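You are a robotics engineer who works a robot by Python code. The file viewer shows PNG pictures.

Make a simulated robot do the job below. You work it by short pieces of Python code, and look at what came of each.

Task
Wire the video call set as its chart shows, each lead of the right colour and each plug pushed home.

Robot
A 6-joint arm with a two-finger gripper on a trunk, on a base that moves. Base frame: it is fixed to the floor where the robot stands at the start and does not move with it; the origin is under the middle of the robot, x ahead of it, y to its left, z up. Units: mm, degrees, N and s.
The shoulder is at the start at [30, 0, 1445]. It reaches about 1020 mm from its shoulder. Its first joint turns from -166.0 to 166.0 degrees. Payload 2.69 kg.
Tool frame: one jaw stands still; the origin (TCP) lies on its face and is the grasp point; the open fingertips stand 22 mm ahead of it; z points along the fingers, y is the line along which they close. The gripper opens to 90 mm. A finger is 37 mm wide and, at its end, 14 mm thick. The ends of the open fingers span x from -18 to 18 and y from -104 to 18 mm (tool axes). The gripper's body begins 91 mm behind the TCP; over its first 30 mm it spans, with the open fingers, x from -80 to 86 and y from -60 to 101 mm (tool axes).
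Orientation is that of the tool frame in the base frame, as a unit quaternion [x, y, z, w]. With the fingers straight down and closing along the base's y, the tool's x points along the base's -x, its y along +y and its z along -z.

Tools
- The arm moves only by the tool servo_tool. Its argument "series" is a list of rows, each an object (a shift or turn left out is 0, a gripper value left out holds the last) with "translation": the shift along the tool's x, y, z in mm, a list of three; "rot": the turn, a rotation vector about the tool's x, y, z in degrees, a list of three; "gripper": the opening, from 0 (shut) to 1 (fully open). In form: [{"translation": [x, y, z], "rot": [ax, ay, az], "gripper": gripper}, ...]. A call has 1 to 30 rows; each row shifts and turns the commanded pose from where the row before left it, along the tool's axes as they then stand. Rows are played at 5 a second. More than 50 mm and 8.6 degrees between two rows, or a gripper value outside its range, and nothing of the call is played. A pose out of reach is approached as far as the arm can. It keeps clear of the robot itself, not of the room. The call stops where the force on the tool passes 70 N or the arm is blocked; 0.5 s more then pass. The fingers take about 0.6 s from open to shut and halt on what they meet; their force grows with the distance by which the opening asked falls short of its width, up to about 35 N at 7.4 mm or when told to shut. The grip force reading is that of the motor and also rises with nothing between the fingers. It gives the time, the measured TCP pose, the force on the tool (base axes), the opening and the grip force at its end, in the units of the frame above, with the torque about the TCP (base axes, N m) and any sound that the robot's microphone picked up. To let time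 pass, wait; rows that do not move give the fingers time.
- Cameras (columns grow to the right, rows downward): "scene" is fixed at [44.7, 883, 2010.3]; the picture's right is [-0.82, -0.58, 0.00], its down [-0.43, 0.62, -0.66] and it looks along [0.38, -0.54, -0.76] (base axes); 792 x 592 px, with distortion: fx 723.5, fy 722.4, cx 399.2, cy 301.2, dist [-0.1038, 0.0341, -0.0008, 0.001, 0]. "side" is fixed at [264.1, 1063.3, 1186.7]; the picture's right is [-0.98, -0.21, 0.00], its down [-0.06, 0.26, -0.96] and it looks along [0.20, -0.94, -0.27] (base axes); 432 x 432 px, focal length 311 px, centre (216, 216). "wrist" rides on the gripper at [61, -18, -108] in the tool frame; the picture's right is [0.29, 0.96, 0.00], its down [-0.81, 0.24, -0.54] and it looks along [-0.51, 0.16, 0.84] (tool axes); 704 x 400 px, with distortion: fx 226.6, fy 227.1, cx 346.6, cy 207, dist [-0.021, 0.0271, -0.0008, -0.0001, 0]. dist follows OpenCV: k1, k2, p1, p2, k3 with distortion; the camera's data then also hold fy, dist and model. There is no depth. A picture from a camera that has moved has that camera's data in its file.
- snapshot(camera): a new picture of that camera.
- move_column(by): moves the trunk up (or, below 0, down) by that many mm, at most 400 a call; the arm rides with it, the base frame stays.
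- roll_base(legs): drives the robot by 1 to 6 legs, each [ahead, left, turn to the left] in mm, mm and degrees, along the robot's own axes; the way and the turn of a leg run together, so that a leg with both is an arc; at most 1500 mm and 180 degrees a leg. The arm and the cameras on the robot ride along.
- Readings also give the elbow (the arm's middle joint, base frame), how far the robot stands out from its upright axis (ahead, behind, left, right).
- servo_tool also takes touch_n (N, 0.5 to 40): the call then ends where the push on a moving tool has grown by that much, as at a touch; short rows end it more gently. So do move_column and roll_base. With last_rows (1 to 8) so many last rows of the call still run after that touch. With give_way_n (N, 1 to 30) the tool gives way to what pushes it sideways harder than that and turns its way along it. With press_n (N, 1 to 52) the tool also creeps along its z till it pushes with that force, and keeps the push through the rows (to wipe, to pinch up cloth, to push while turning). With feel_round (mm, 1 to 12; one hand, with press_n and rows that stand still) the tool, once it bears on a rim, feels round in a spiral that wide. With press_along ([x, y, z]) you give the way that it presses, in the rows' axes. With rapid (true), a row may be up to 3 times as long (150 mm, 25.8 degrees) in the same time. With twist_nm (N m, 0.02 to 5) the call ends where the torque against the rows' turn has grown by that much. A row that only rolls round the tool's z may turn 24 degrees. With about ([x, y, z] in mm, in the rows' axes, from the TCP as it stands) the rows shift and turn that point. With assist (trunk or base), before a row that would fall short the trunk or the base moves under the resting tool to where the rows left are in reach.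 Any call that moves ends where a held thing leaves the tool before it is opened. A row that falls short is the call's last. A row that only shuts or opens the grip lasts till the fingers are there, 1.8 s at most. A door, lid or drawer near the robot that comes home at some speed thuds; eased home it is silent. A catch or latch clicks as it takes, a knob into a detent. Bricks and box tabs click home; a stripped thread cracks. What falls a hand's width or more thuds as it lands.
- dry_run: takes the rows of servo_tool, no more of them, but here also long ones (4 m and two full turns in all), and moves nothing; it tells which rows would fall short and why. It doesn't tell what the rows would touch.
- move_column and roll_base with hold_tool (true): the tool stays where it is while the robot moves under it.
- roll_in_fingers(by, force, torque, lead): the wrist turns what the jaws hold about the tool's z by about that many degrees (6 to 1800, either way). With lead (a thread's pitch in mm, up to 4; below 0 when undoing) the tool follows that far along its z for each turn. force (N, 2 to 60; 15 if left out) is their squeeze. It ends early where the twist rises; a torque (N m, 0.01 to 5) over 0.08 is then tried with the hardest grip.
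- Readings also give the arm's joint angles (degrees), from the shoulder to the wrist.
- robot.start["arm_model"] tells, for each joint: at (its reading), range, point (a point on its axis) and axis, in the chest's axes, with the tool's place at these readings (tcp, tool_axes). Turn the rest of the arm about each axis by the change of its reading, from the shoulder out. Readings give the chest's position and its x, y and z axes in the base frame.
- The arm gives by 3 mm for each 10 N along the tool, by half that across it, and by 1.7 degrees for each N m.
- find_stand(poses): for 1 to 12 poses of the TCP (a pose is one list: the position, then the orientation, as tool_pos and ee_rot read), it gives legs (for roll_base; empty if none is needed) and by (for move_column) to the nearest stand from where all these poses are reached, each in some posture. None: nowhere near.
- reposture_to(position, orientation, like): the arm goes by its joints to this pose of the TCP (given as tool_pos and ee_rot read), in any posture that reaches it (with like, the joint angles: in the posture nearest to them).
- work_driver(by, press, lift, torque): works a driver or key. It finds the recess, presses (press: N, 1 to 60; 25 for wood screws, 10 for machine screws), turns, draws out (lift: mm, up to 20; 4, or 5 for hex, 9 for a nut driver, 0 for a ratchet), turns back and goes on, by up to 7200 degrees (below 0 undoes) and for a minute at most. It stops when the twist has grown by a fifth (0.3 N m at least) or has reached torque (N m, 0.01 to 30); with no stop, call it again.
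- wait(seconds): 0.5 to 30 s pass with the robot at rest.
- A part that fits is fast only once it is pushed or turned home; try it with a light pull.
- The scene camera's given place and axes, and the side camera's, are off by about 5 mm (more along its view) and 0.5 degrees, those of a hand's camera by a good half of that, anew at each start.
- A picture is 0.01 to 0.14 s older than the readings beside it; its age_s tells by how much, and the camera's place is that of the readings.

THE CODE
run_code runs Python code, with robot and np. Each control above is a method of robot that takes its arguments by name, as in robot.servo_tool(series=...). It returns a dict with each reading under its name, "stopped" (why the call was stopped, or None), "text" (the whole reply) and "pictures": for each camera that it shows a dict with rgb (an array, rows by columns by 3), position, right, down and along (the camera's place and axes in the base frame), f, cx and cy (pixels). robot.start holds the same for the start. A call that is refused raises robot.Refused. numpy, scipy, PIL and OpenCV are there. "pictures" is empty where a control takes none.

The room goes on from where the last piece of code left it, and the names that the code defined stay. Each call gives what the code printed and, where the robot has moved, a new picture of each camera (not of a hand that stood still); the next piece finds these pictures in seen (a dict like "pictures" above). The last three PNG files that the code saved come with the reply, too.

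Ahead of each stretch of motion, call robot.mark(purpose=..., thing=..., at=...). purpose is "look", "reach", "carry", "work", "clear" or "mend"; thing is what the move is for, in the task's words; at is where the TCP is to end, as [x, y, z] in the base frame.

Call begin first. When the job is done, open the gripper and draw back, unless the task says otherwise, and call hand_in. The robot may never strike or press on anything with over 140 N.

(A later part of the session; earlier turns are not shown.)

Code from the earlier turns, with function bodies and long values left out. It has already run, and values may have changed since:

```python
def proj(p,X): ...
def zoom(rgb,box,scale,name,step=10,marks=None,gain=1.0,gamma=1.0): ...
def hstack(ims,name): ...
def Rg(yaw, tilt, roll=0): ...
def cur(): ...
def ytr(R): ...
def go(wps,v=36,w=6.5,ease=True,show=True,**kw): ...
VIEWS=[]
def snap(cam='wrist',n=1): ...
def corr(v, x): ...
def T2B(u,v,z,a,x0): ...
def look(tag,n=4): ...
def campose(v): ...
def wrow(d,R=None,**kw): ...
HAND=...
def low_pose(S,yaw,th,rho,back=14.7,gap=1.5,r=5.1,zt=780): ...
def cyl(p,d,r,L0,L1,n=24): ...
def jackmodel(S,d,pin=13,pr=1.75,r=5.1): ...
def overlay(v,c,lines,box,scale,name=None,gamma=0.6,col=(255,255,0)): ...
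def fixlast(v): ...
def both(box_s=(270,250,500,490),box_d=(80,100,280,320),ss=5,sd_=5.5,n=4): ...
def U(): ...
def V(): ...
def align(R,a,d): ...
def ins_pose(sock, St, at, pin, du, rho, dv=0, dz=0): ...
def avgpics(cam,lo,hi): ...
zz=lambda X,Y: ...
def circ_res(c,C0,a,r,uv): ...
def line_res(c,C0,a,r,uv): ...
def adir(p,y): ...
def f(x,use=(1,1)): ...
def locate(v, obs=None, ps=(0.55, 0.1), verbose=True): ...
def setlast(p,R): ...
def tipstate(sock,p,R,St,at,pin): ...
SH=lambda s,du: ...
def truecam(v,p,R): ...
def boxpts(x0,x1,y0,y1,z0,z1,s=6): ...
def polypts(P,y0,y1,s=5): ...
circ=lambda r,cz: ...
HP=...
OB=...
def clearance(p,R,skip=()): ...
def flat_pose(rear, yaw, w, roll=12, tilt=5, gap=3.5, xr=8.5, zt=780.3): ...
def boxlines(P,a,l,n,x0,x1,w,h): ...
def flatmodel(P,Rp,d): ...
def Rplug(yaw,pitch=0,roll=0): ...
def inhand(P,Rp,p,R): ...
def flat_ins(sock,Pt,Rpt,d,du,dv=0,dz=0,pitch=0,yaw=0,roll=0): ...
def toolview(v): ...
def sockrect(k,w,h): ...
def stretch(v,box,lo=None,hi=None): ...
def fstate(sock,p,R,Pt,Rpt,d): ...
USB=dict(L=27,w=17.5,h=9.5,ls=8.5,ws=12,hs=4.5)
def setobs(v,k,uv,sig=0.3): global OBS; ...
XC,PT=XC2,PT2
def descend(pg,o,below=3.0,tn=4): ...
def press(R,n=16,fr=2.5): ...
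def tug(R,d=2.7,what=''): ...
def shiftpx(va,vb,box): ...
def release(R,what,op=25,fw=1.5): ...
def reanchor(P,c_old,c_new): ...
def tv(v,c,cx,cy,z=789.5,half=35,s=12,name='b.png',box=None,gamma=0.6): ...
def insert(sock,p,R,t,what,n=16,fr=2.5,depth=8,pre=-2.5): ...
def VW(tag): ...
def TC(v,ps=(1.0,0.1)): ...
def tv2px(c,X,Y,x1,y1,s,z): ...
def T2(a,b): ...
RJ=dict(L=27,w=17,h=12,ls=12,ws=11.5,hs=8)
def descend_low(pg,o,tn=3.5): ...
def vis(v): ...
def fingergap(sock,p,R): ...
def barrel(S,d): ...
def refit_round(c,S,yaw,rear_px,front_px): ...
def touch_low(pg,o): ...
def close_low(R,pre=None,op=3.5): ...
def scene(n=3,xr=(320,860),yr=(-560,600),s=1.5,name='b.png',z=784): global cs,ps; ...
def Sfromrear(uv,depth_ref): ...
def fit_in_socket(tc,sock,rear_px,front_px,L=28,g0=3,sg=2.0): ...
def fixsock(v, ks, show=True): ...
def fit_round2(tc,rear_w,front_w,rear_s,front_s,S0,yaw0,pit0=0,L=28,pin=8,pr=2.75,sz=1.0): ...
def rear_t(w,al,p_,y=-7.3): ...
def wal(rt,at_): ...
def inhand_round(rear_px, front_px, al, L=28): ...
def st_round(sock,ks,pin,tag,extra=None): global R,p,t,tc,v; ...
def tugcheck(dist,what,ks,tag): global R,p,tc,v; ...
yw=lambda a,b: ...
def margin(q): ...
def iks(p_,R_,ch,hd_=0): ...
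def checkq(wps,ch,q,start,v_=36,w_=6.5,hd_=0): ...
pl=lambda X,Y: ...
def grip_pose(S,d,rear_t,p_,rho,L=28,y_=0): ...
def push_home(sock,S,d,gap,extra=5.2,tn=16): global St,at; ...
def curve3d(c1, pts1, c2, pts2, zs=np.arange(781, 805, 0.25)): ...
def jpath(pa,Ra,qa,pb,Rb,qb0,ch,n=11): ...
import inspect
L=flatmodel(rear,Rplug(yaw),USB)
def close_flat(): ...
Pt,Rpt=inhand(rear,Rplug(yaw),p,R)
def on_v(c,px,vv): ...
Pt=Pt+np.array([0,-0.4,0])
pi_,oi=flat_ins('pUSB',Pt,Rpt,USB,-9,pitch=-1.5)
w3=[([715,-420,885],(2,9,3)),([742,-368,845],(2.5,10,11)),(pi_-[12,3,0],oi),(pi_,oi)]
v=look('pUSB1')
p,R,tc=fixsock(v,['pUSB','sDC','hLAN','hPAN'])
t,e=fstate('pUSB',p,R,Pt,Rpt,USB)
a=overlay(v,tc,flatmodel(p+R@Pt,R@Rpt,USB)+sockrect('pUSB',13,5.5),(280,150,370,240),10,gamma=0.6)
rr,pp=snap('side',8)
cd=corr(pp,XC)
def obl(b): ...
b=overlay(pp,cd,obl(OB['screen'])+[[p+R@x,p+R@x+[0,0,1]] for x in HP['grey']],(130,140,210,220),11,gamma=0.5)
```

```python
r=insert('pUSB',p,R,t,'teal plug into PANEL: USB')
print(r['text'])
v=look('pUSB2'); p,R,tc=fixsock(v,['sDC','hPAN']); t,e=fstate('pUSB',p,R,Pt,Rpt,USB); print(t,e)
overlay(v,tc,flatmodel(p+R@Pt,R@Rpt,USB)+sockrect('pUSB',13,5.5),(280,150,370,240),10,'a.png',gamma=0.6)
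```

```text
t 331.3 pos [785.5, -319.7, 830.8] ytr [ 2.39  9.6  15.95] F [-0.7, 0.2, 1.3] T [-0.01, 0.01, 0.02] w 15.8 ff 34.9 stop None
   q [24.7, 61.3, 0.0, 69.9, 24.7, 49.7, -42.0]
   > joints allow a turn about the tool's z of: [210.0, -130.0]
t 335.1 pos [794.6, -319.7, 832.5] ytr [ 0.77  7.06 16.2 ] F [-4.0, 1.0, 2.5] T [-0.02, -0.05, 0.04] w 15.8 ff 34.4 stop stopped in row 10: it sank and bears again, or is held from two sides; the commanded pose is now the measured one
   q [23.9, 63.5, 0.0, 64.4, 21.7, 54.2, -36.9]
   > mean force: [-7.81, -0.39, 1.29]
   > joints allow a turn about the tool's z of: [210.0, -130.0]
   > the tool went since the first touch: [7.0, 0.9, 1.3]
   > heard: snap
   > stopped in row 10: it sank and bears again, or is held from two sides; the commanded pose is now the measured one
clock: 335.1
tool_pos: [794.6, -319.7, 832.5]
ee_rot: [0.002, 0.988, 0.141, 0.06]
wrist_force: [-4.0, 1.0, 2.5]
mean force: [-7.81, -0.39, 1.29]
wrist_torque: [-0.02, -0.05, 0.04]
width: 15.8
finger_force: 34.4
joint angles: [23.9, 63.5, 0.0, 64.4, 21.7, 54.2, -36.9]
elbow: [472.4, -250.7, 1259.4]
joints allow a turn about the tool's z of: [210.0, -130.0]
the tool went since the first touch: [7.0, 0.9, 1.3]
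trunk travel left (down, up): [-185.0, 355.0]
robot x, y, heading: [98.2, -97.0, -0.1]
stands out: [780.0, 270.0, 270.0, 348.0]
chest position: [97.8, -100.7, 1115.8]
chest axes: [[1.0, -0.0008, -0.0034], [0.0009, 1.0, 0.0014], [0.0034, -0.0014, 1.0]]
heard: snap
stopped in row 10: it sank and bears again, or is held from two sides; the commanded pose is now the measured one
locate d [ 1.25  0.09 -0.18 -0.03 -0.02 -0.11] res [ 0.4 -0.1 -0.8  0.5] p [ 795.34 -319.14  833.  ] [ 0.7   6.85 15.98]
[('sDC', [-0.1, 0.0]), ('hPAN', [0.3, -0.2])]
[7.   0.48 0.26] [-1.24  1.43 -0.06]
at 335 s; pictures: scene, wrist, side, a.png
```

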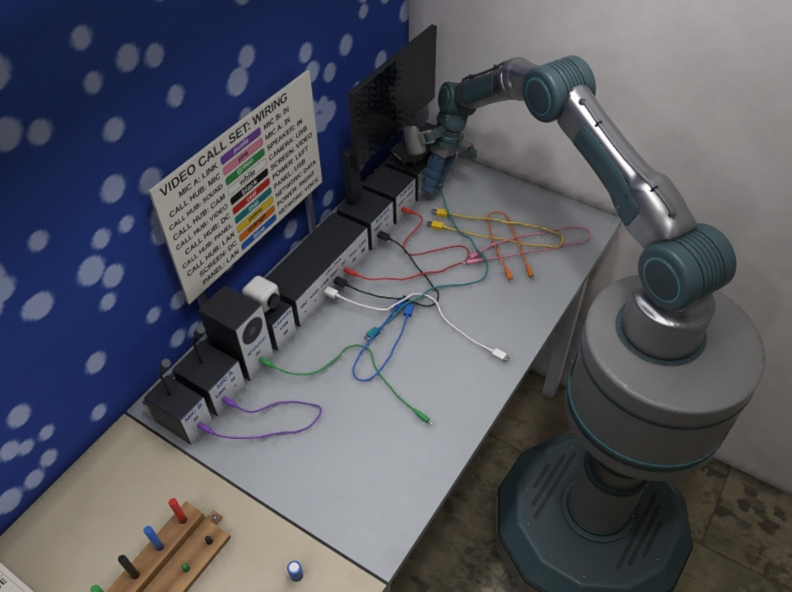

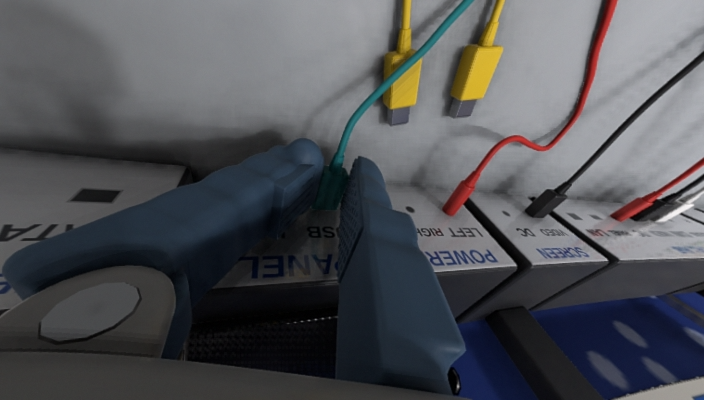

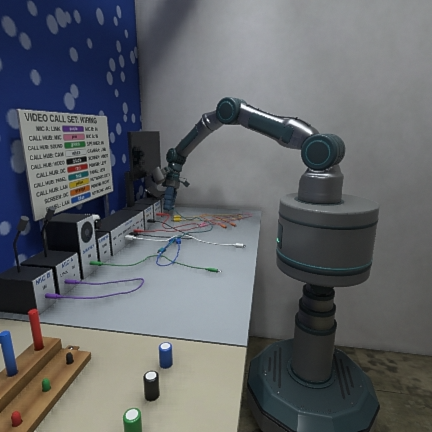

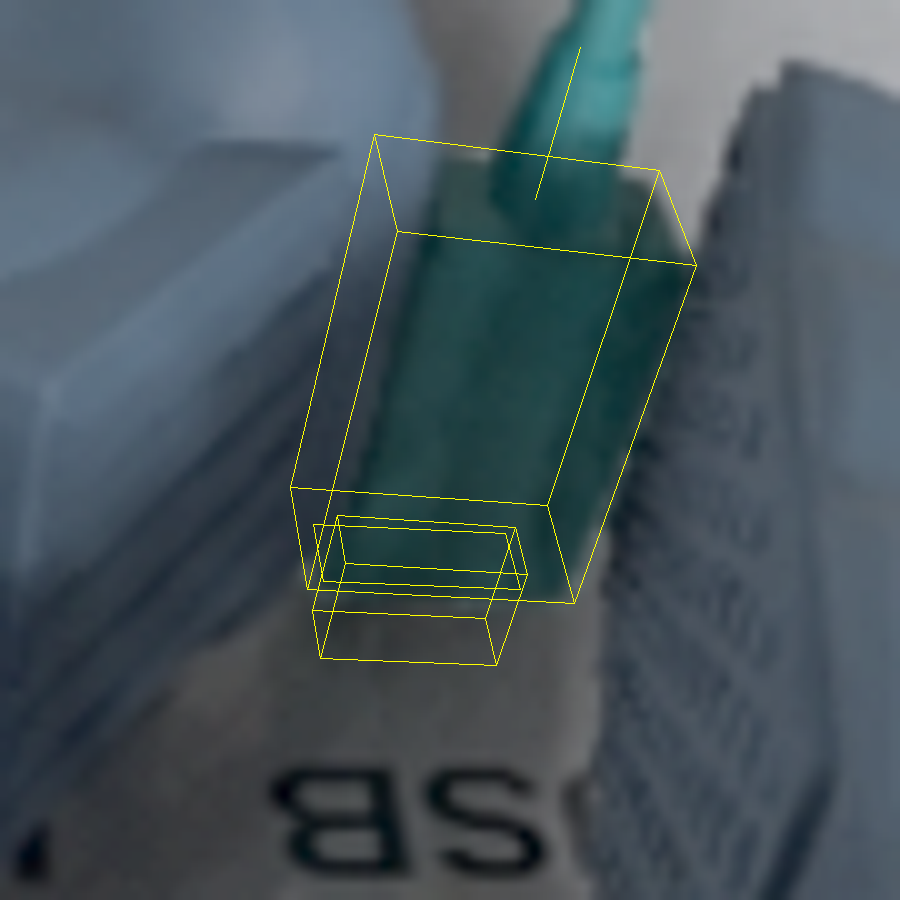

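```python
setlast(p,R); tugcheck(2.7,'teal plug in PANEL: USB',['sDC','hPAN'],'pUSB3')
scene(3)
```

```text
t 336.1 pos [794.4, -319.6, 832.3] ytr [ 0.67  7.28 15.98] F [6.3, 0.0, -0.3] T [0.02, -0.11, 0.05] w 15.8 ff 34.6 stop None
   q [24.0, 63.0, 0.0, 65.4, 22.1, 53.4, -37.4]
   > mean force: [5.61, -0.56, 0.63]
   > joints allow a turn about the tool's z of: [210.0, -130.0]
hand moved by -0.8 force [5.61, -0.56, 0.63]
at 336 s; pictures: scene, wrist, side, b.png
```

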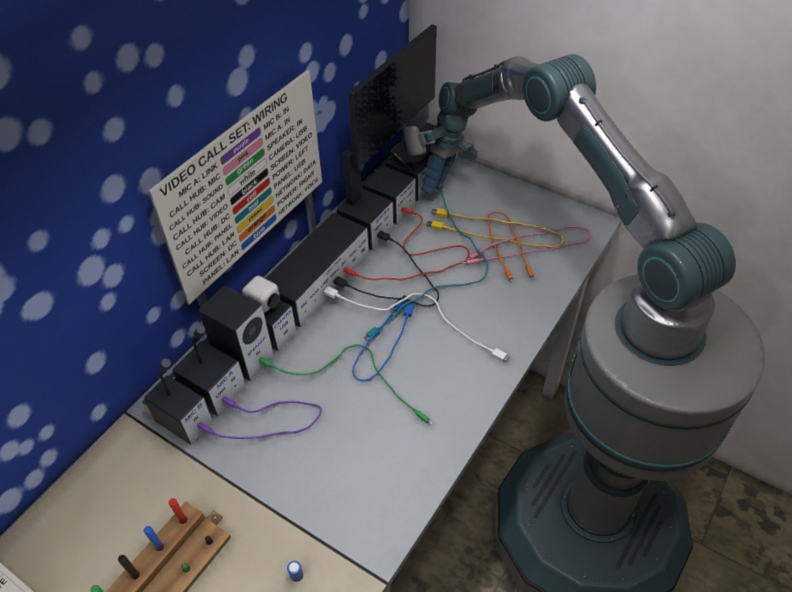

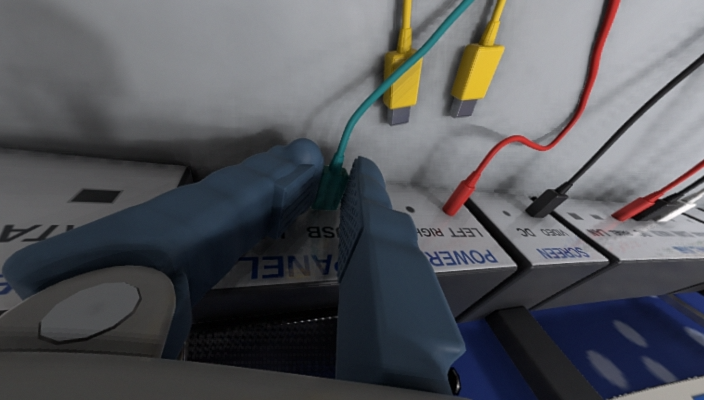

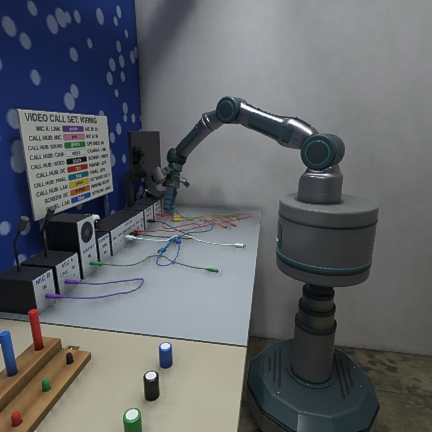

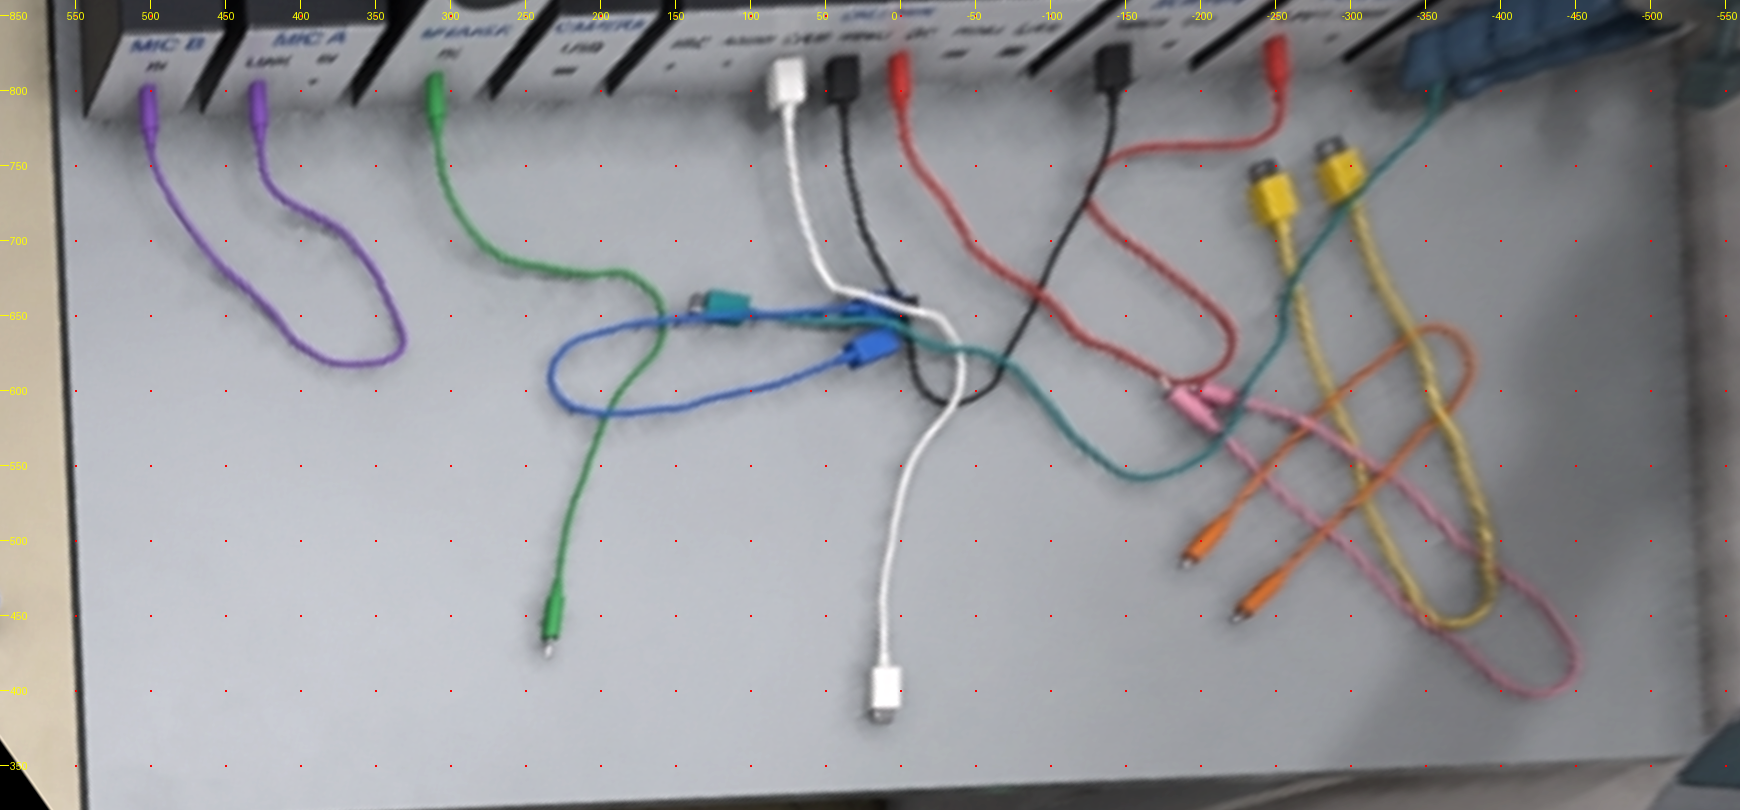

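```python
v=look('pUSB4',6); p,R,tc=fixsock(v,['sDC','hPAN'])
rr,ps=snap('scene',6); ps['tag']='scene'; cs=corr(ps,XC)
zoom(v['rgb'],(320,0,530,180),6,'a.png',gamma=0.7); zoom(ps['rgb'],(420,180,510,270),12,'b.png',gamma=0.8)
```

```text
locate d [ 0.35  0.9   0.17 -0.04 -0.01 -0.06] res [ 0.9  0.1 -1.1 -0. ] p [ 794.57 -319.97  832.91] [ 0.59  7.28 16.01]
[('sDC', [-0.2, -0.0]), ('hPAN', [0.4, 0.0])]
at 336 s; pictures: a.png, b.png
```

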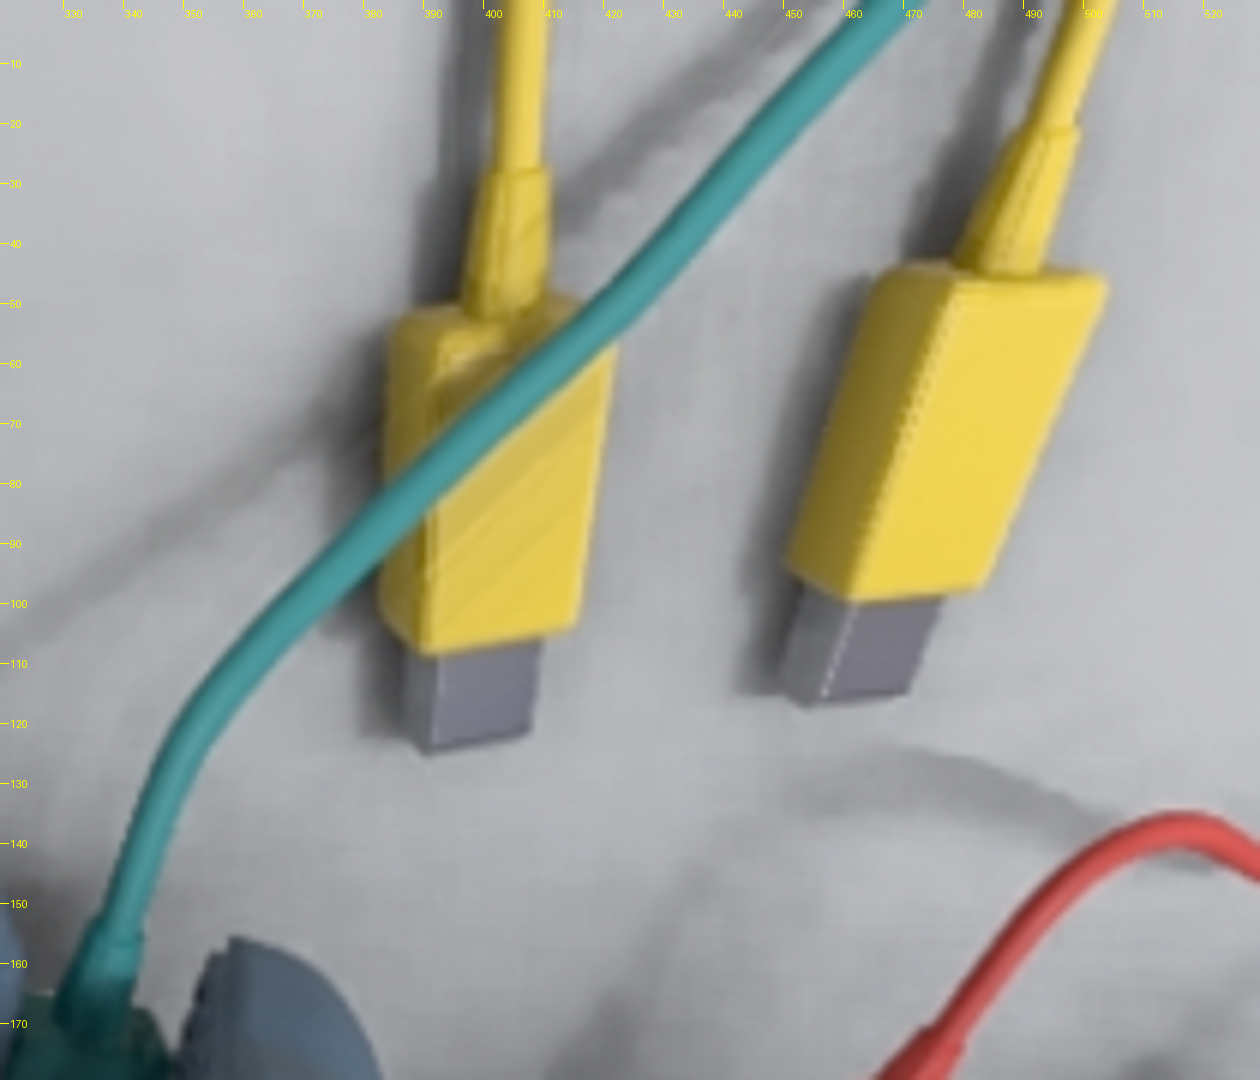

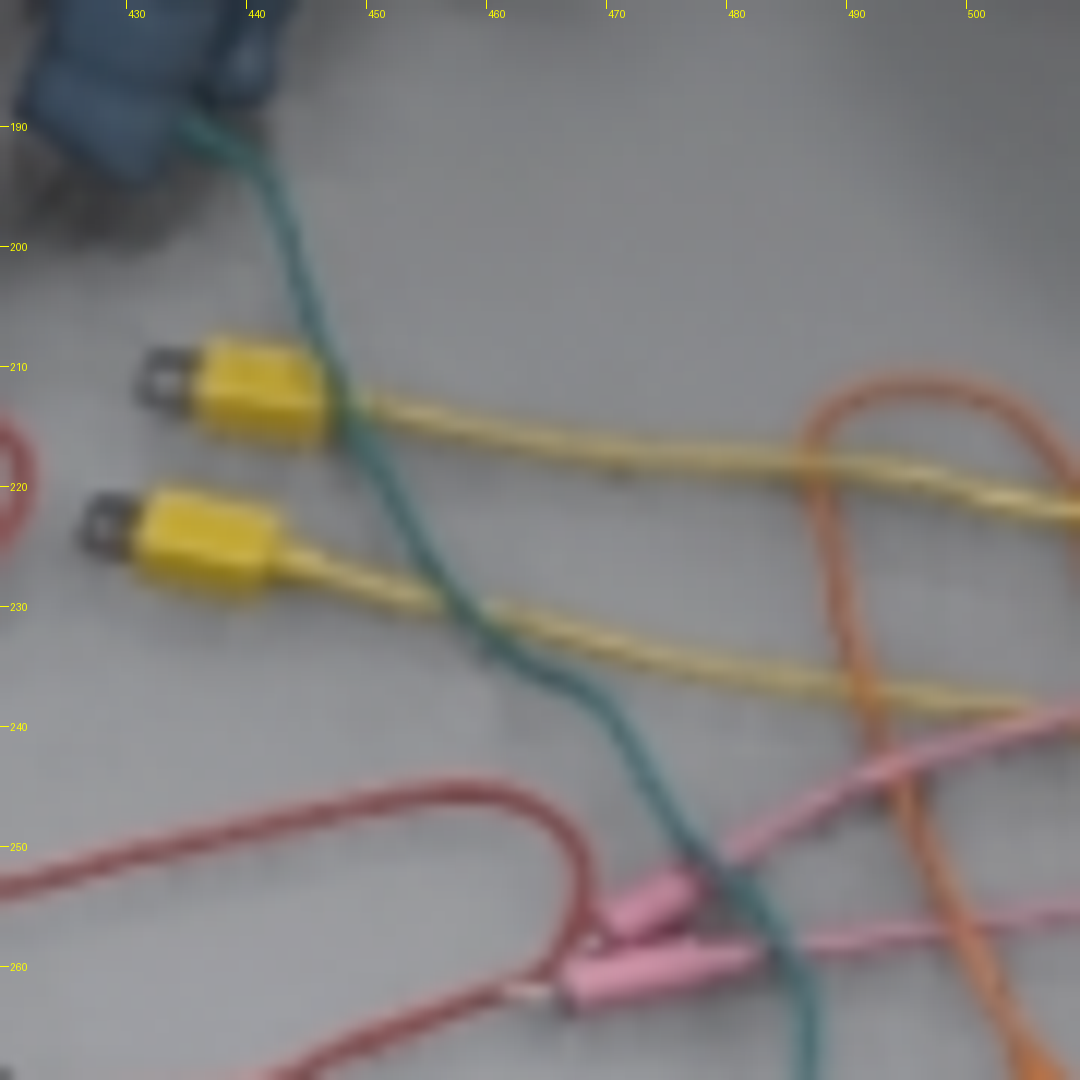

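```python
from scipy.optimize import least_squares
def cpt(P,Rp,d,code):
    # code: (part, along 0/1, side -1 right/+1 left, up -1/+1)
    part,al,sd,up=code
    if part=='b': return P+Rp@np.array([al*d['L'],sd*d['w']/2,up*d['h']/2])
    return P+Rp@np.array([d['L']+al*d['ls'],sd*d['ws']/2,up*d['hs']/2])
Y1=[(('b',1,-1,1),(390,108.3)),(('b',1,1,1),(415.8,104.2)),(('b',0,-1,1),(393.5,56.5)),(('b',1,-1,-1),(382.3,101.5)),(('b',0,-1,-1),(384.5,52.5)),(('s',1,-1,1),(390.5,125)),(('s',1,1,1),(407.7,121.7)),(('s',1,-1,-1),(386,120.3))]
Y2=[(('b',1,-1,1),(461.5,99.7)),(('b',1,1,1),(483.2,97.5)),(('b',0,1,1),(504.8,45.3)),(('b',0,-1,1),(478.5,46.7)),(('b',1,-1,-1),(450.3,94)),(('b',0,-1,-1),(465.8,43.5)),(('s',1,-1,1),(453.7,117.2)),(('s',1,1,1),(470.7,115)),(('s',1,-1,-1),(449.3,112.3))]
def f(x):
    d=dict(zip(('L','w','h','ls','ws','hs'),x[6:])); o=[]
    for k,Y in enumerate((Y1,Y2)):
        P=np.array([x[3*k],x[3*k+1],780.3+d['h']/2])
        o+=[proj(tc,cpt(P,Rplug(x[3*k+2]),d,cd_))-px for cd_,px in Y]
    return np.ravel(o)
s=least_squares(f,[728,-290,18,712,-247,14,27,17,12,12,11.5,8]); print(s.x.round(2),np.abs(s.fun).max())
RJ2=dict(zip(('L','w','h','ls','ws','hs'),s.x[6:]))
YP=[np.array([s.x[0],s.x[1],780.3+RJ2['h']/2]),np.array([s.x[3],s.x[4],780.3+RJ2['h']/2])]; Yy=[s.x[2],s.x[5]]
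L=flatmodel(YP[0],Rplug(Yy[0]),RJ2)+flatmodel(YP[1],Rplug(Yy[1]),RJ2)
hstack([overlay(v,tc,L,(360,10,520,140),6),overlay(ps,cs,L,(420,195,460,235),20)],'a.png')
C=curve3d(tc,[(345,132),(355,114),(375,93),(395,74),(420,51),(445,23),(465,2)],cs,[(434.5,189.5),(440,192),(442.5,196),(444.5,203),(447,211),(450,218),(454,225),(458,231),(463,235.5),(468,237.5)],zs=np.arange(781,820,0.25))
```

```text
[ 727.22 -297.72   22.14  711.09 -250.47   17.23   26.95   16.37   12.27   11.97   12.55    6.85] 0.859433887965622
[ 766.8 -325.8  813.2] 0.03
[ 758.1 -321.8  808.8] 0.02
[ 747.2 -312.5  802.8] 0.03
[ 736.8 -303.4  798.5] 0.02
[ 724.2 -292.7  794.5] 0.0
[ 710.2 -282.8  789.5] 0.02
[ 700.6 -276.6  788.2] 0.02
at 336 s; pictures: a.png
```

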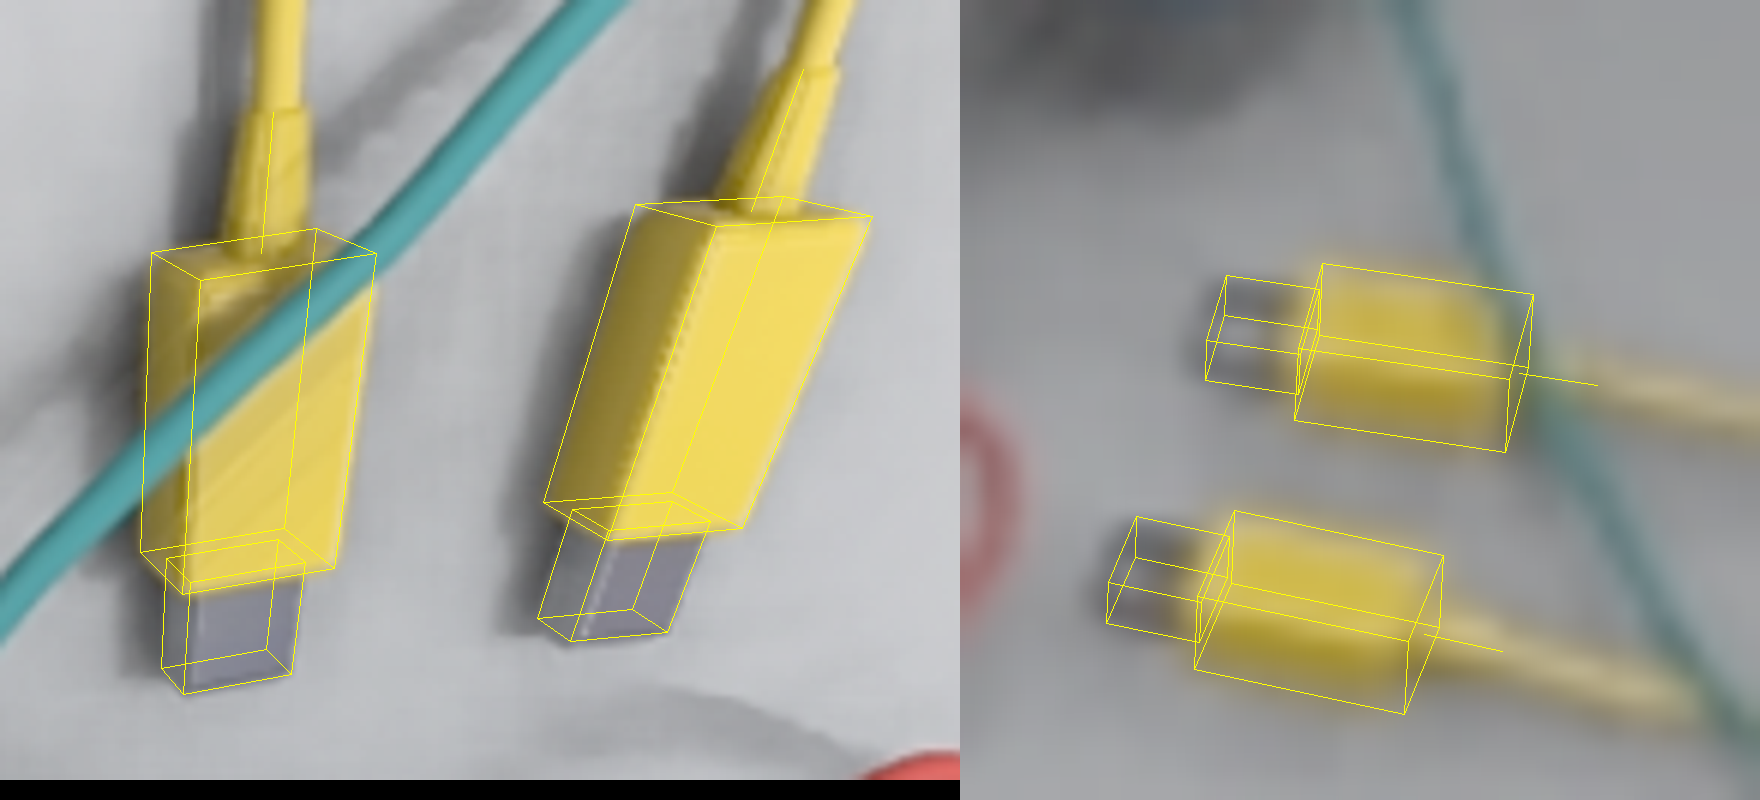

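```python
RJ.update(w=16.5,h=12.3,hs=8.5)
setlast(p,R)
r=release(R,'teal plug in PANEL: USB',op=25,fw=1.6)
p,R=campose(look('pUSB5',1)); setlast(p,R); print(p)
robot.mark(purpose='clear',thing='teal cable off the yellow plug',at=[722,-368,808])
ws=[([779,-318,830],(2,8,15)),([771,-315,816],(2,8,12)),([752,-338,809.5],(4,8,7)),([724,-368,808],(8,8,6))]
r=go(ws,v=16,w=4)
scene(3,xr=(480,860),yr=(-540,0),s=2.5)
```

```text
t 337.2 pos [794.8, -319.0, 832.8] ytr [ 0.66  7.04 16.21] F [0.2, -0.6, 0.4] T [-0.02, 0.01, 0.0] w 24.8 ff 0.1 stop None
   q [24.0, 63.2, 0.0, 65.1, 22.0, 53.8, -37.2]
   > joints allow a turn about the tool's z of: [210.0, -130.0]
[ 794.08 -318.96  832.97]
t 339.4 pos [723.7, -367.5, 806.6] ytr [7.79 7.9  6.14] F [1.1, 1.1, 0.3] T [0.01, 0.01, 0.01] w 24.8 ff 0.0 stop None
   q [27.5, 57.6, 0.0, 81.1, 15.2, 39.1, -46.6]
   > joints allow a turn about the tool's z of: [220.0, -120.0]
   rows 9 err [-0.3  0.5 -1.4] [-0.21 -0.1   0.14]
at 340 s; pictures: scene, wrist, side, b.png
```

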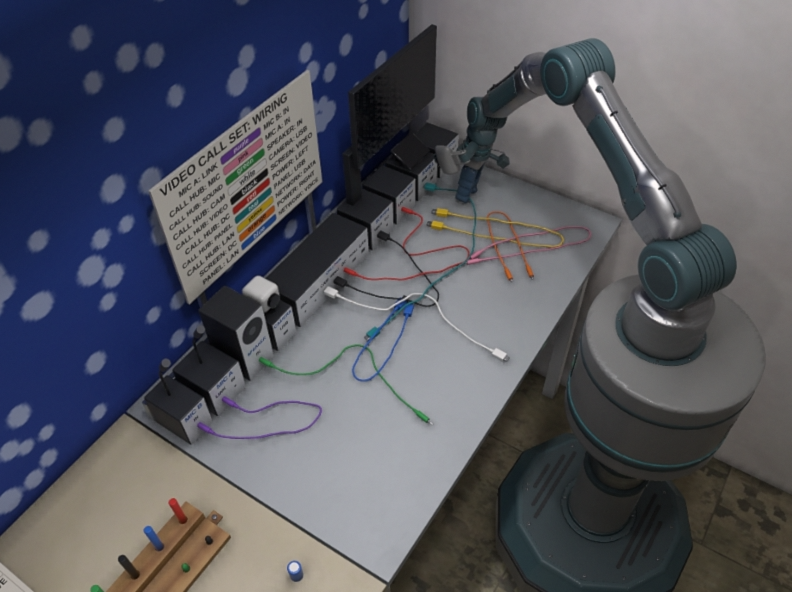

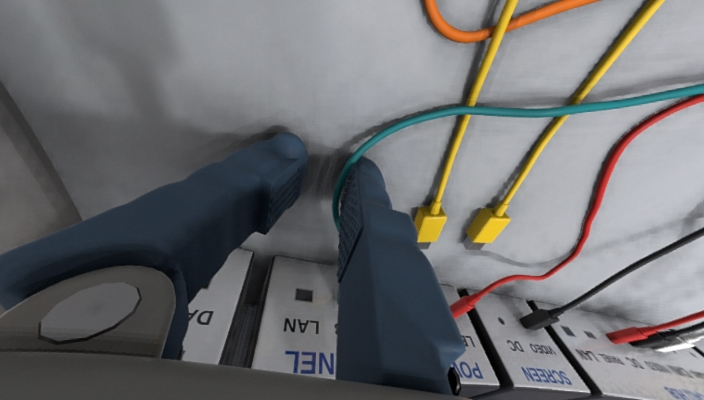

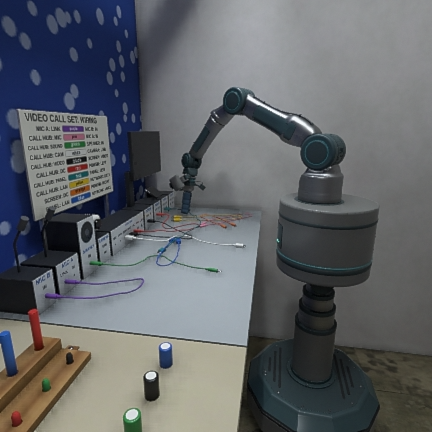

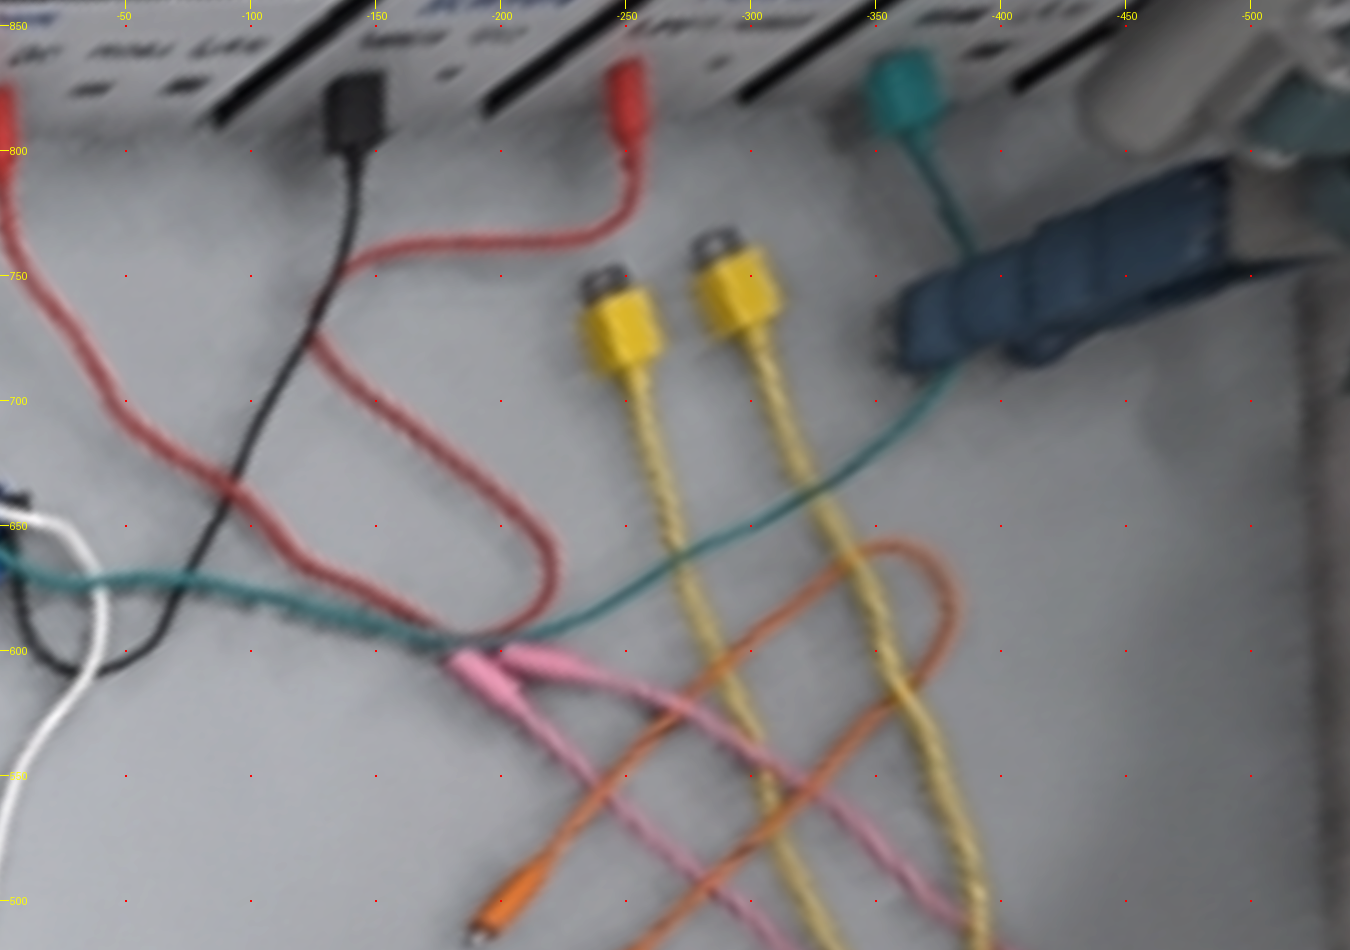

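```python
for sock in ('DATA','VOICE'):
  for roll in (0,3,5,7,9):
    pg,Rl=flat_pose(YP[0],Yy[0],16.5,roll=roll,tilt=8,gap=12.3*np.tan(np.radians(roll)),xr=7.0)
    Pt_,Rpt_=inhand(YP[0],Rplug(Yy[0]),pg,Rl)
    ph,oh=flat_ins(sock,Pt_,Rpt_,RJ,11.5,pitch=1.5); print(sock,roll,Pt_.round(1),ph.round(),clearance(ph,Rg(*oh)))
v=look('y1a',6); print(vis(v)); zoom(v['rgb'],(220,110,420,300),6,'a.png',gamma=0.6)
```

```text
DATA 0 [ 6.2 -8.3 17.3] [ 799. -429.  833.] [(np.float64(8.3), 'finger', 'boxes'), (np.float64(12.5), 'grey', 'screen'), (np.float64(30.6), 'finger', 'panel1')]
DATA 3 [ 6.2 -8.6 16.9] [ 799. -430.  833.] [(np.float64(8.2), 'finger', 'boxes'), (np.float64(12.1), 'grey', 'screen'), (np.float64(29.3), 'wrist', 'wall')]
DATA 5 [ 6.1 -8.8 16.5] [ 799. -430.  833.] [(np.float64(8.2), 'finger', 'boxes'), (np.float64(11.9), 'grey', 'screen'), (np.float64(19.2), 'wrist', 'wall')]
DATA 7 [ 6.1 -8.9 16.2] [ 799. -430.  833.] [(np.float64(8.2), 'finger', 'boxes'), (np.float64(9.1), 'wrist', 'wall'), (np.float64(11.6), 'grey', 'screen')]
DATA 9 [ 6.  -9.1 15.8] [ 799. -431.  833.] [(np.float64(-0.8), 'wrist', 'wall'), (np.float64(8.2), 'finger', 'boxes'), (np.float64(11.5), 'grey', 'screen')]
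VOICE 0 [ 6.2 -8.3 17.3] [ 801. -466.  833.] [(np.float64(2.0), 'finger', 'wall'), (np.float64(6.0), 'body', 'wall'), (np.float64(8.0), 'wrist', 'wall')]
VOICE 3 [ 6.2 -8.6 16.9] [ 801. -466.  833.] [(np.float64(-7.4), 'wrist', 'wall'), (np.float64(-3.4), 'finger', 'wall'), (np.float64(-3.0), 'body', 'wall')]
VOICE 5 [ 6.1 -8.8 16.5] [ 801. -467.  833.] [(np.float64(-17.5), 'wrist', 'wall'), (np.float64(-9.0), 'body', 'wall'), (np.float64(-6.9), 'finger', 'wall')]
VOICE 7 [ 6.1 -8.9 16.2] [ 801. -467.  833.] [(np.float64(-27.5), 'wrist', 'wall'), (np.float64(-14.8), 'body', 'wall'), (np.float64(-10.2), 'finger', 'wall')]
VOICE 9 [ 6.  -9.1 15.8] [ 801. -467.  833.] [(np.float64(-37.4), 'wrist', 'wall'), (np.float64(-20.5), 'body', 'wall'), (np.float64(-14.0), 'flange', 'wall')]
{'hMIC': [690, 354], 'hSND': [670, 350], 'hCAM': [650, 346], 'hVID': [630, 342], 'hDC': [609, 338], 'hPAN': [588, 335], 'hLAN': [566, 331], 'sVID': [525, 324], 'sDC': [500, 321], 'pL': [448, 314], 'pR': [416, 310], 'pUSB': [347, 301], 'pLAN': [303, 295], 'DATA': [198, 281], 'VOICE': [132, 273]}
at 340 s; pictures: a.png
```

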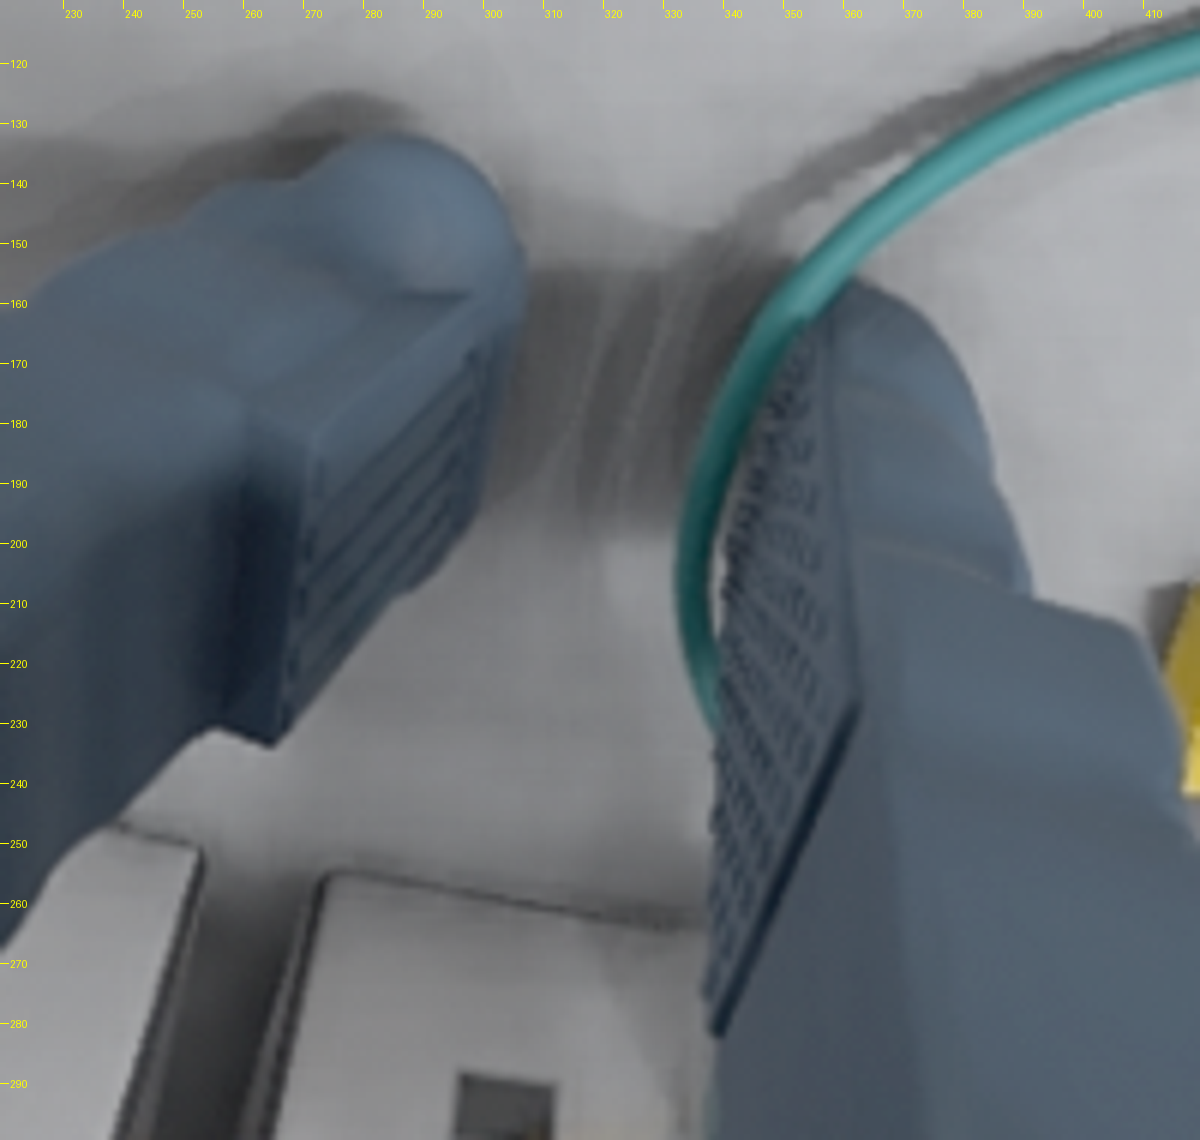

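```python
print(HAND)
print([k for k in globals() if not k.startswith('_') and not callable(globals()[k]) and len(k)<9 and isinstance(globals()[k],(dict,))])
for w in VIEWS:
    if w['tag'] in ('w_white1c','w_white1d','w_white1e','w_black2g','w_black1g','w_black1h','w_black1i','w_black1j','w_black1k','w_black1l','w_black1m','touch_p2','grip_p2','touch2_p2','grip2_p2','touch3_p2','grip3_p2'):
        pp_,RR=campose(w); print(w['tag'],pp_.round(1),ytr(RR).round(1),w['width'],'fixed tip z',round(min((pp_+RR@np.array([x,0,22.]))[2] for x in(-16,16)),1))
```

```text
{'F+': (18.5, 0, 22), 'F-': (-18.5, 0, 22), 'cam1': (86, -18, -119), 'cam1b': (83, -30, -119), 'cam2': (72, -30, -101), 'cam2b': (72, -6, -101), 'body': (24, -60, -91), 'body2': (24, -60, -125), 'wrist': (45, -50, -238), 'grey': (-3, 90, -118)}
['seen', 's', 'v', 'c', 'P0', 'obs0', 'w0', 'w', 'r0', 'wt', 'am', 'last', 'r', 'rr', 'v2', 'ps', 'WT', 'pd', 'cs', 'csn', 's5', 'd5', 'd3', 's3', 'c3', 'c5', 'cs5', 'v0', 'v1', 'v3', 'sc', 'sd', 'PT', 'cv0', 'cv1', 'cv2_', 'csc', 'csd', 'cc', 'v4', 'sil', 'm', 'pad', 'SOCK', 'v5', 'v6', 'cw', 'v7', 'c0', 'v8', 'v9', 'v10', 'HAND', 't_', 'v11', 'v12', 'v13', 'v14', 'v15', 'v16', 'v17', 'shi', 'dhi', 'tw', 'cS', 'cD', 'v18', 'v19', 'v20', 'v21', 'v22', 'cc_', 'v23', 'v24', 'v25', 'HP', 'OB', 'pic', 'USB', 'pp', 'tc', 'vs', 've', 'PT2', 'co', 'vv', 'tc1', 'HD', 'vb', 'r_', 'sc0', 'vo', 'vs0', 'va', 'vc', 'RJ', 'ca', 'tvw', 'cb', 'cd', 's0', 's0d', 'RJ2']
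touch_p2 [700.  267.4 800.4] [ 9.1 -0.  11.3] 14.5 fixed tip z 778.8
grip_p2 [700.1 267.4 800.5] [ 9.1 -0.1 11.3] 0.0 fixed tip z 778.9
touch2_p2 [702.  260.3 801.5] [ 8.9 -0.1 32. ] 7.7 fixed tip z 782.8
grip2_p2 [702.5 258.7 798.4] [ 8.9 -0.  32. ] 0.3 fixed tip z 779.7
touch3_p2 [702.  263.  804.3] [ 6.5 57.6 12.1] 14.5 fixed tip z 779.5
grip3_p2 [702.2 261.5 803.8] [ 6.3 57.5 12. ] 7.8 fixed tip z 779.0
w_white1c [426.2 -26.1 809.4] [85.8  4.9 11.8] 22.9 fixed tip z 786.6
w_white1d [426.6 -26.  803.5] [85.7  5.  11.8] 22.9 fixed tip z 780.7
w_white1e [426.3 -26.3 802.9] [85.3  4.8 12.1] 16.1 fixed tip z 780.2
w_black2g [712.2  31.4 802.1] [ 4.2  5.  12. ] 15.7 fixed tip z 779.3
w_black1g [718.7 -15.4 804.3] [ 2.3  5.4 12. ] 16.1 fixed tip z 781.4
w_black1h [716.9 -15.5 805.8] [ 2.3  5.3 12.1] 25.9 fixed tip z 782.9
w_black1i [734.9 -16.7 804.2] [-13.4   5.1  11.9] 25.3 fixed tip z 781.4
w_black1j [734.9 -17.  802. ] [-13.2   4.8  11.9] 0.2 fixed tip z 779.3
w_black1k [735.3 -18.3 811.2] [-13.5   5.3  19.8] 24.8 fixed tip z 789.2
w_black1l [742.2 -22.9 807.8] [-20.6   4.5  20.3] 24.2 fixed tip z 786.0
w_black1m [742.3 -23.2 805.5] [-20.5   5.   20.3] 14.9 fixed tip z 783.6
at 340 s; pictures: none, as the robot has not moved
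```

```python
rear=YP[0].copy(); yaw=Yy[0]
pg,Rl=flat_pose(rear,yaw,16.5,roll=5.5,tilt=8,gap=4.2,xr=7.5); o=(yaw,8,5.5); print(pg)
robot.mark(purpose='reach',thing='yellow lead, first plug',at=pg.tolist())
p,R=campose(v); setlast(p,R)
r=go([(p+[0,3,26],(9,8,6)),((p+pg)/2+[0,0,34],(16,8,5.5)),(pg+[0,0,17],o)],v=20,w=5)
v=look('y1b'); c=corr(v,XC)
overlay(v,c,flatmodel(rear,Rplug(yaw),RJ),(270,110,390,230),9,'a.png'); print(campose(v)[0],cur()[0])
```

```text
[ 727.36 -286.72  804.34]
t 341.8 pos [727.5, -286.4, 822.8] ytr [22.12  7.85  5.49] F [0.2, -0.3, 0.4] T [0.0, 0.01, 0.0] w 24.8 ff 0.1 stop None
   q [20.7, 53.7, 0.0, 87.0, 15.2, 37.9, -54.5]
   > joints allow a turn about the tool's z of: [220.0, -110.0]
   rows 8 err [0.14 0.32 1.46] [-0.02 -0.15 -0.01]
[ 726.85 -286.77  821.23] [ 727.5 -286.4  822.8]
at 342 s; pictures: scene, wrist, side, a.png
```

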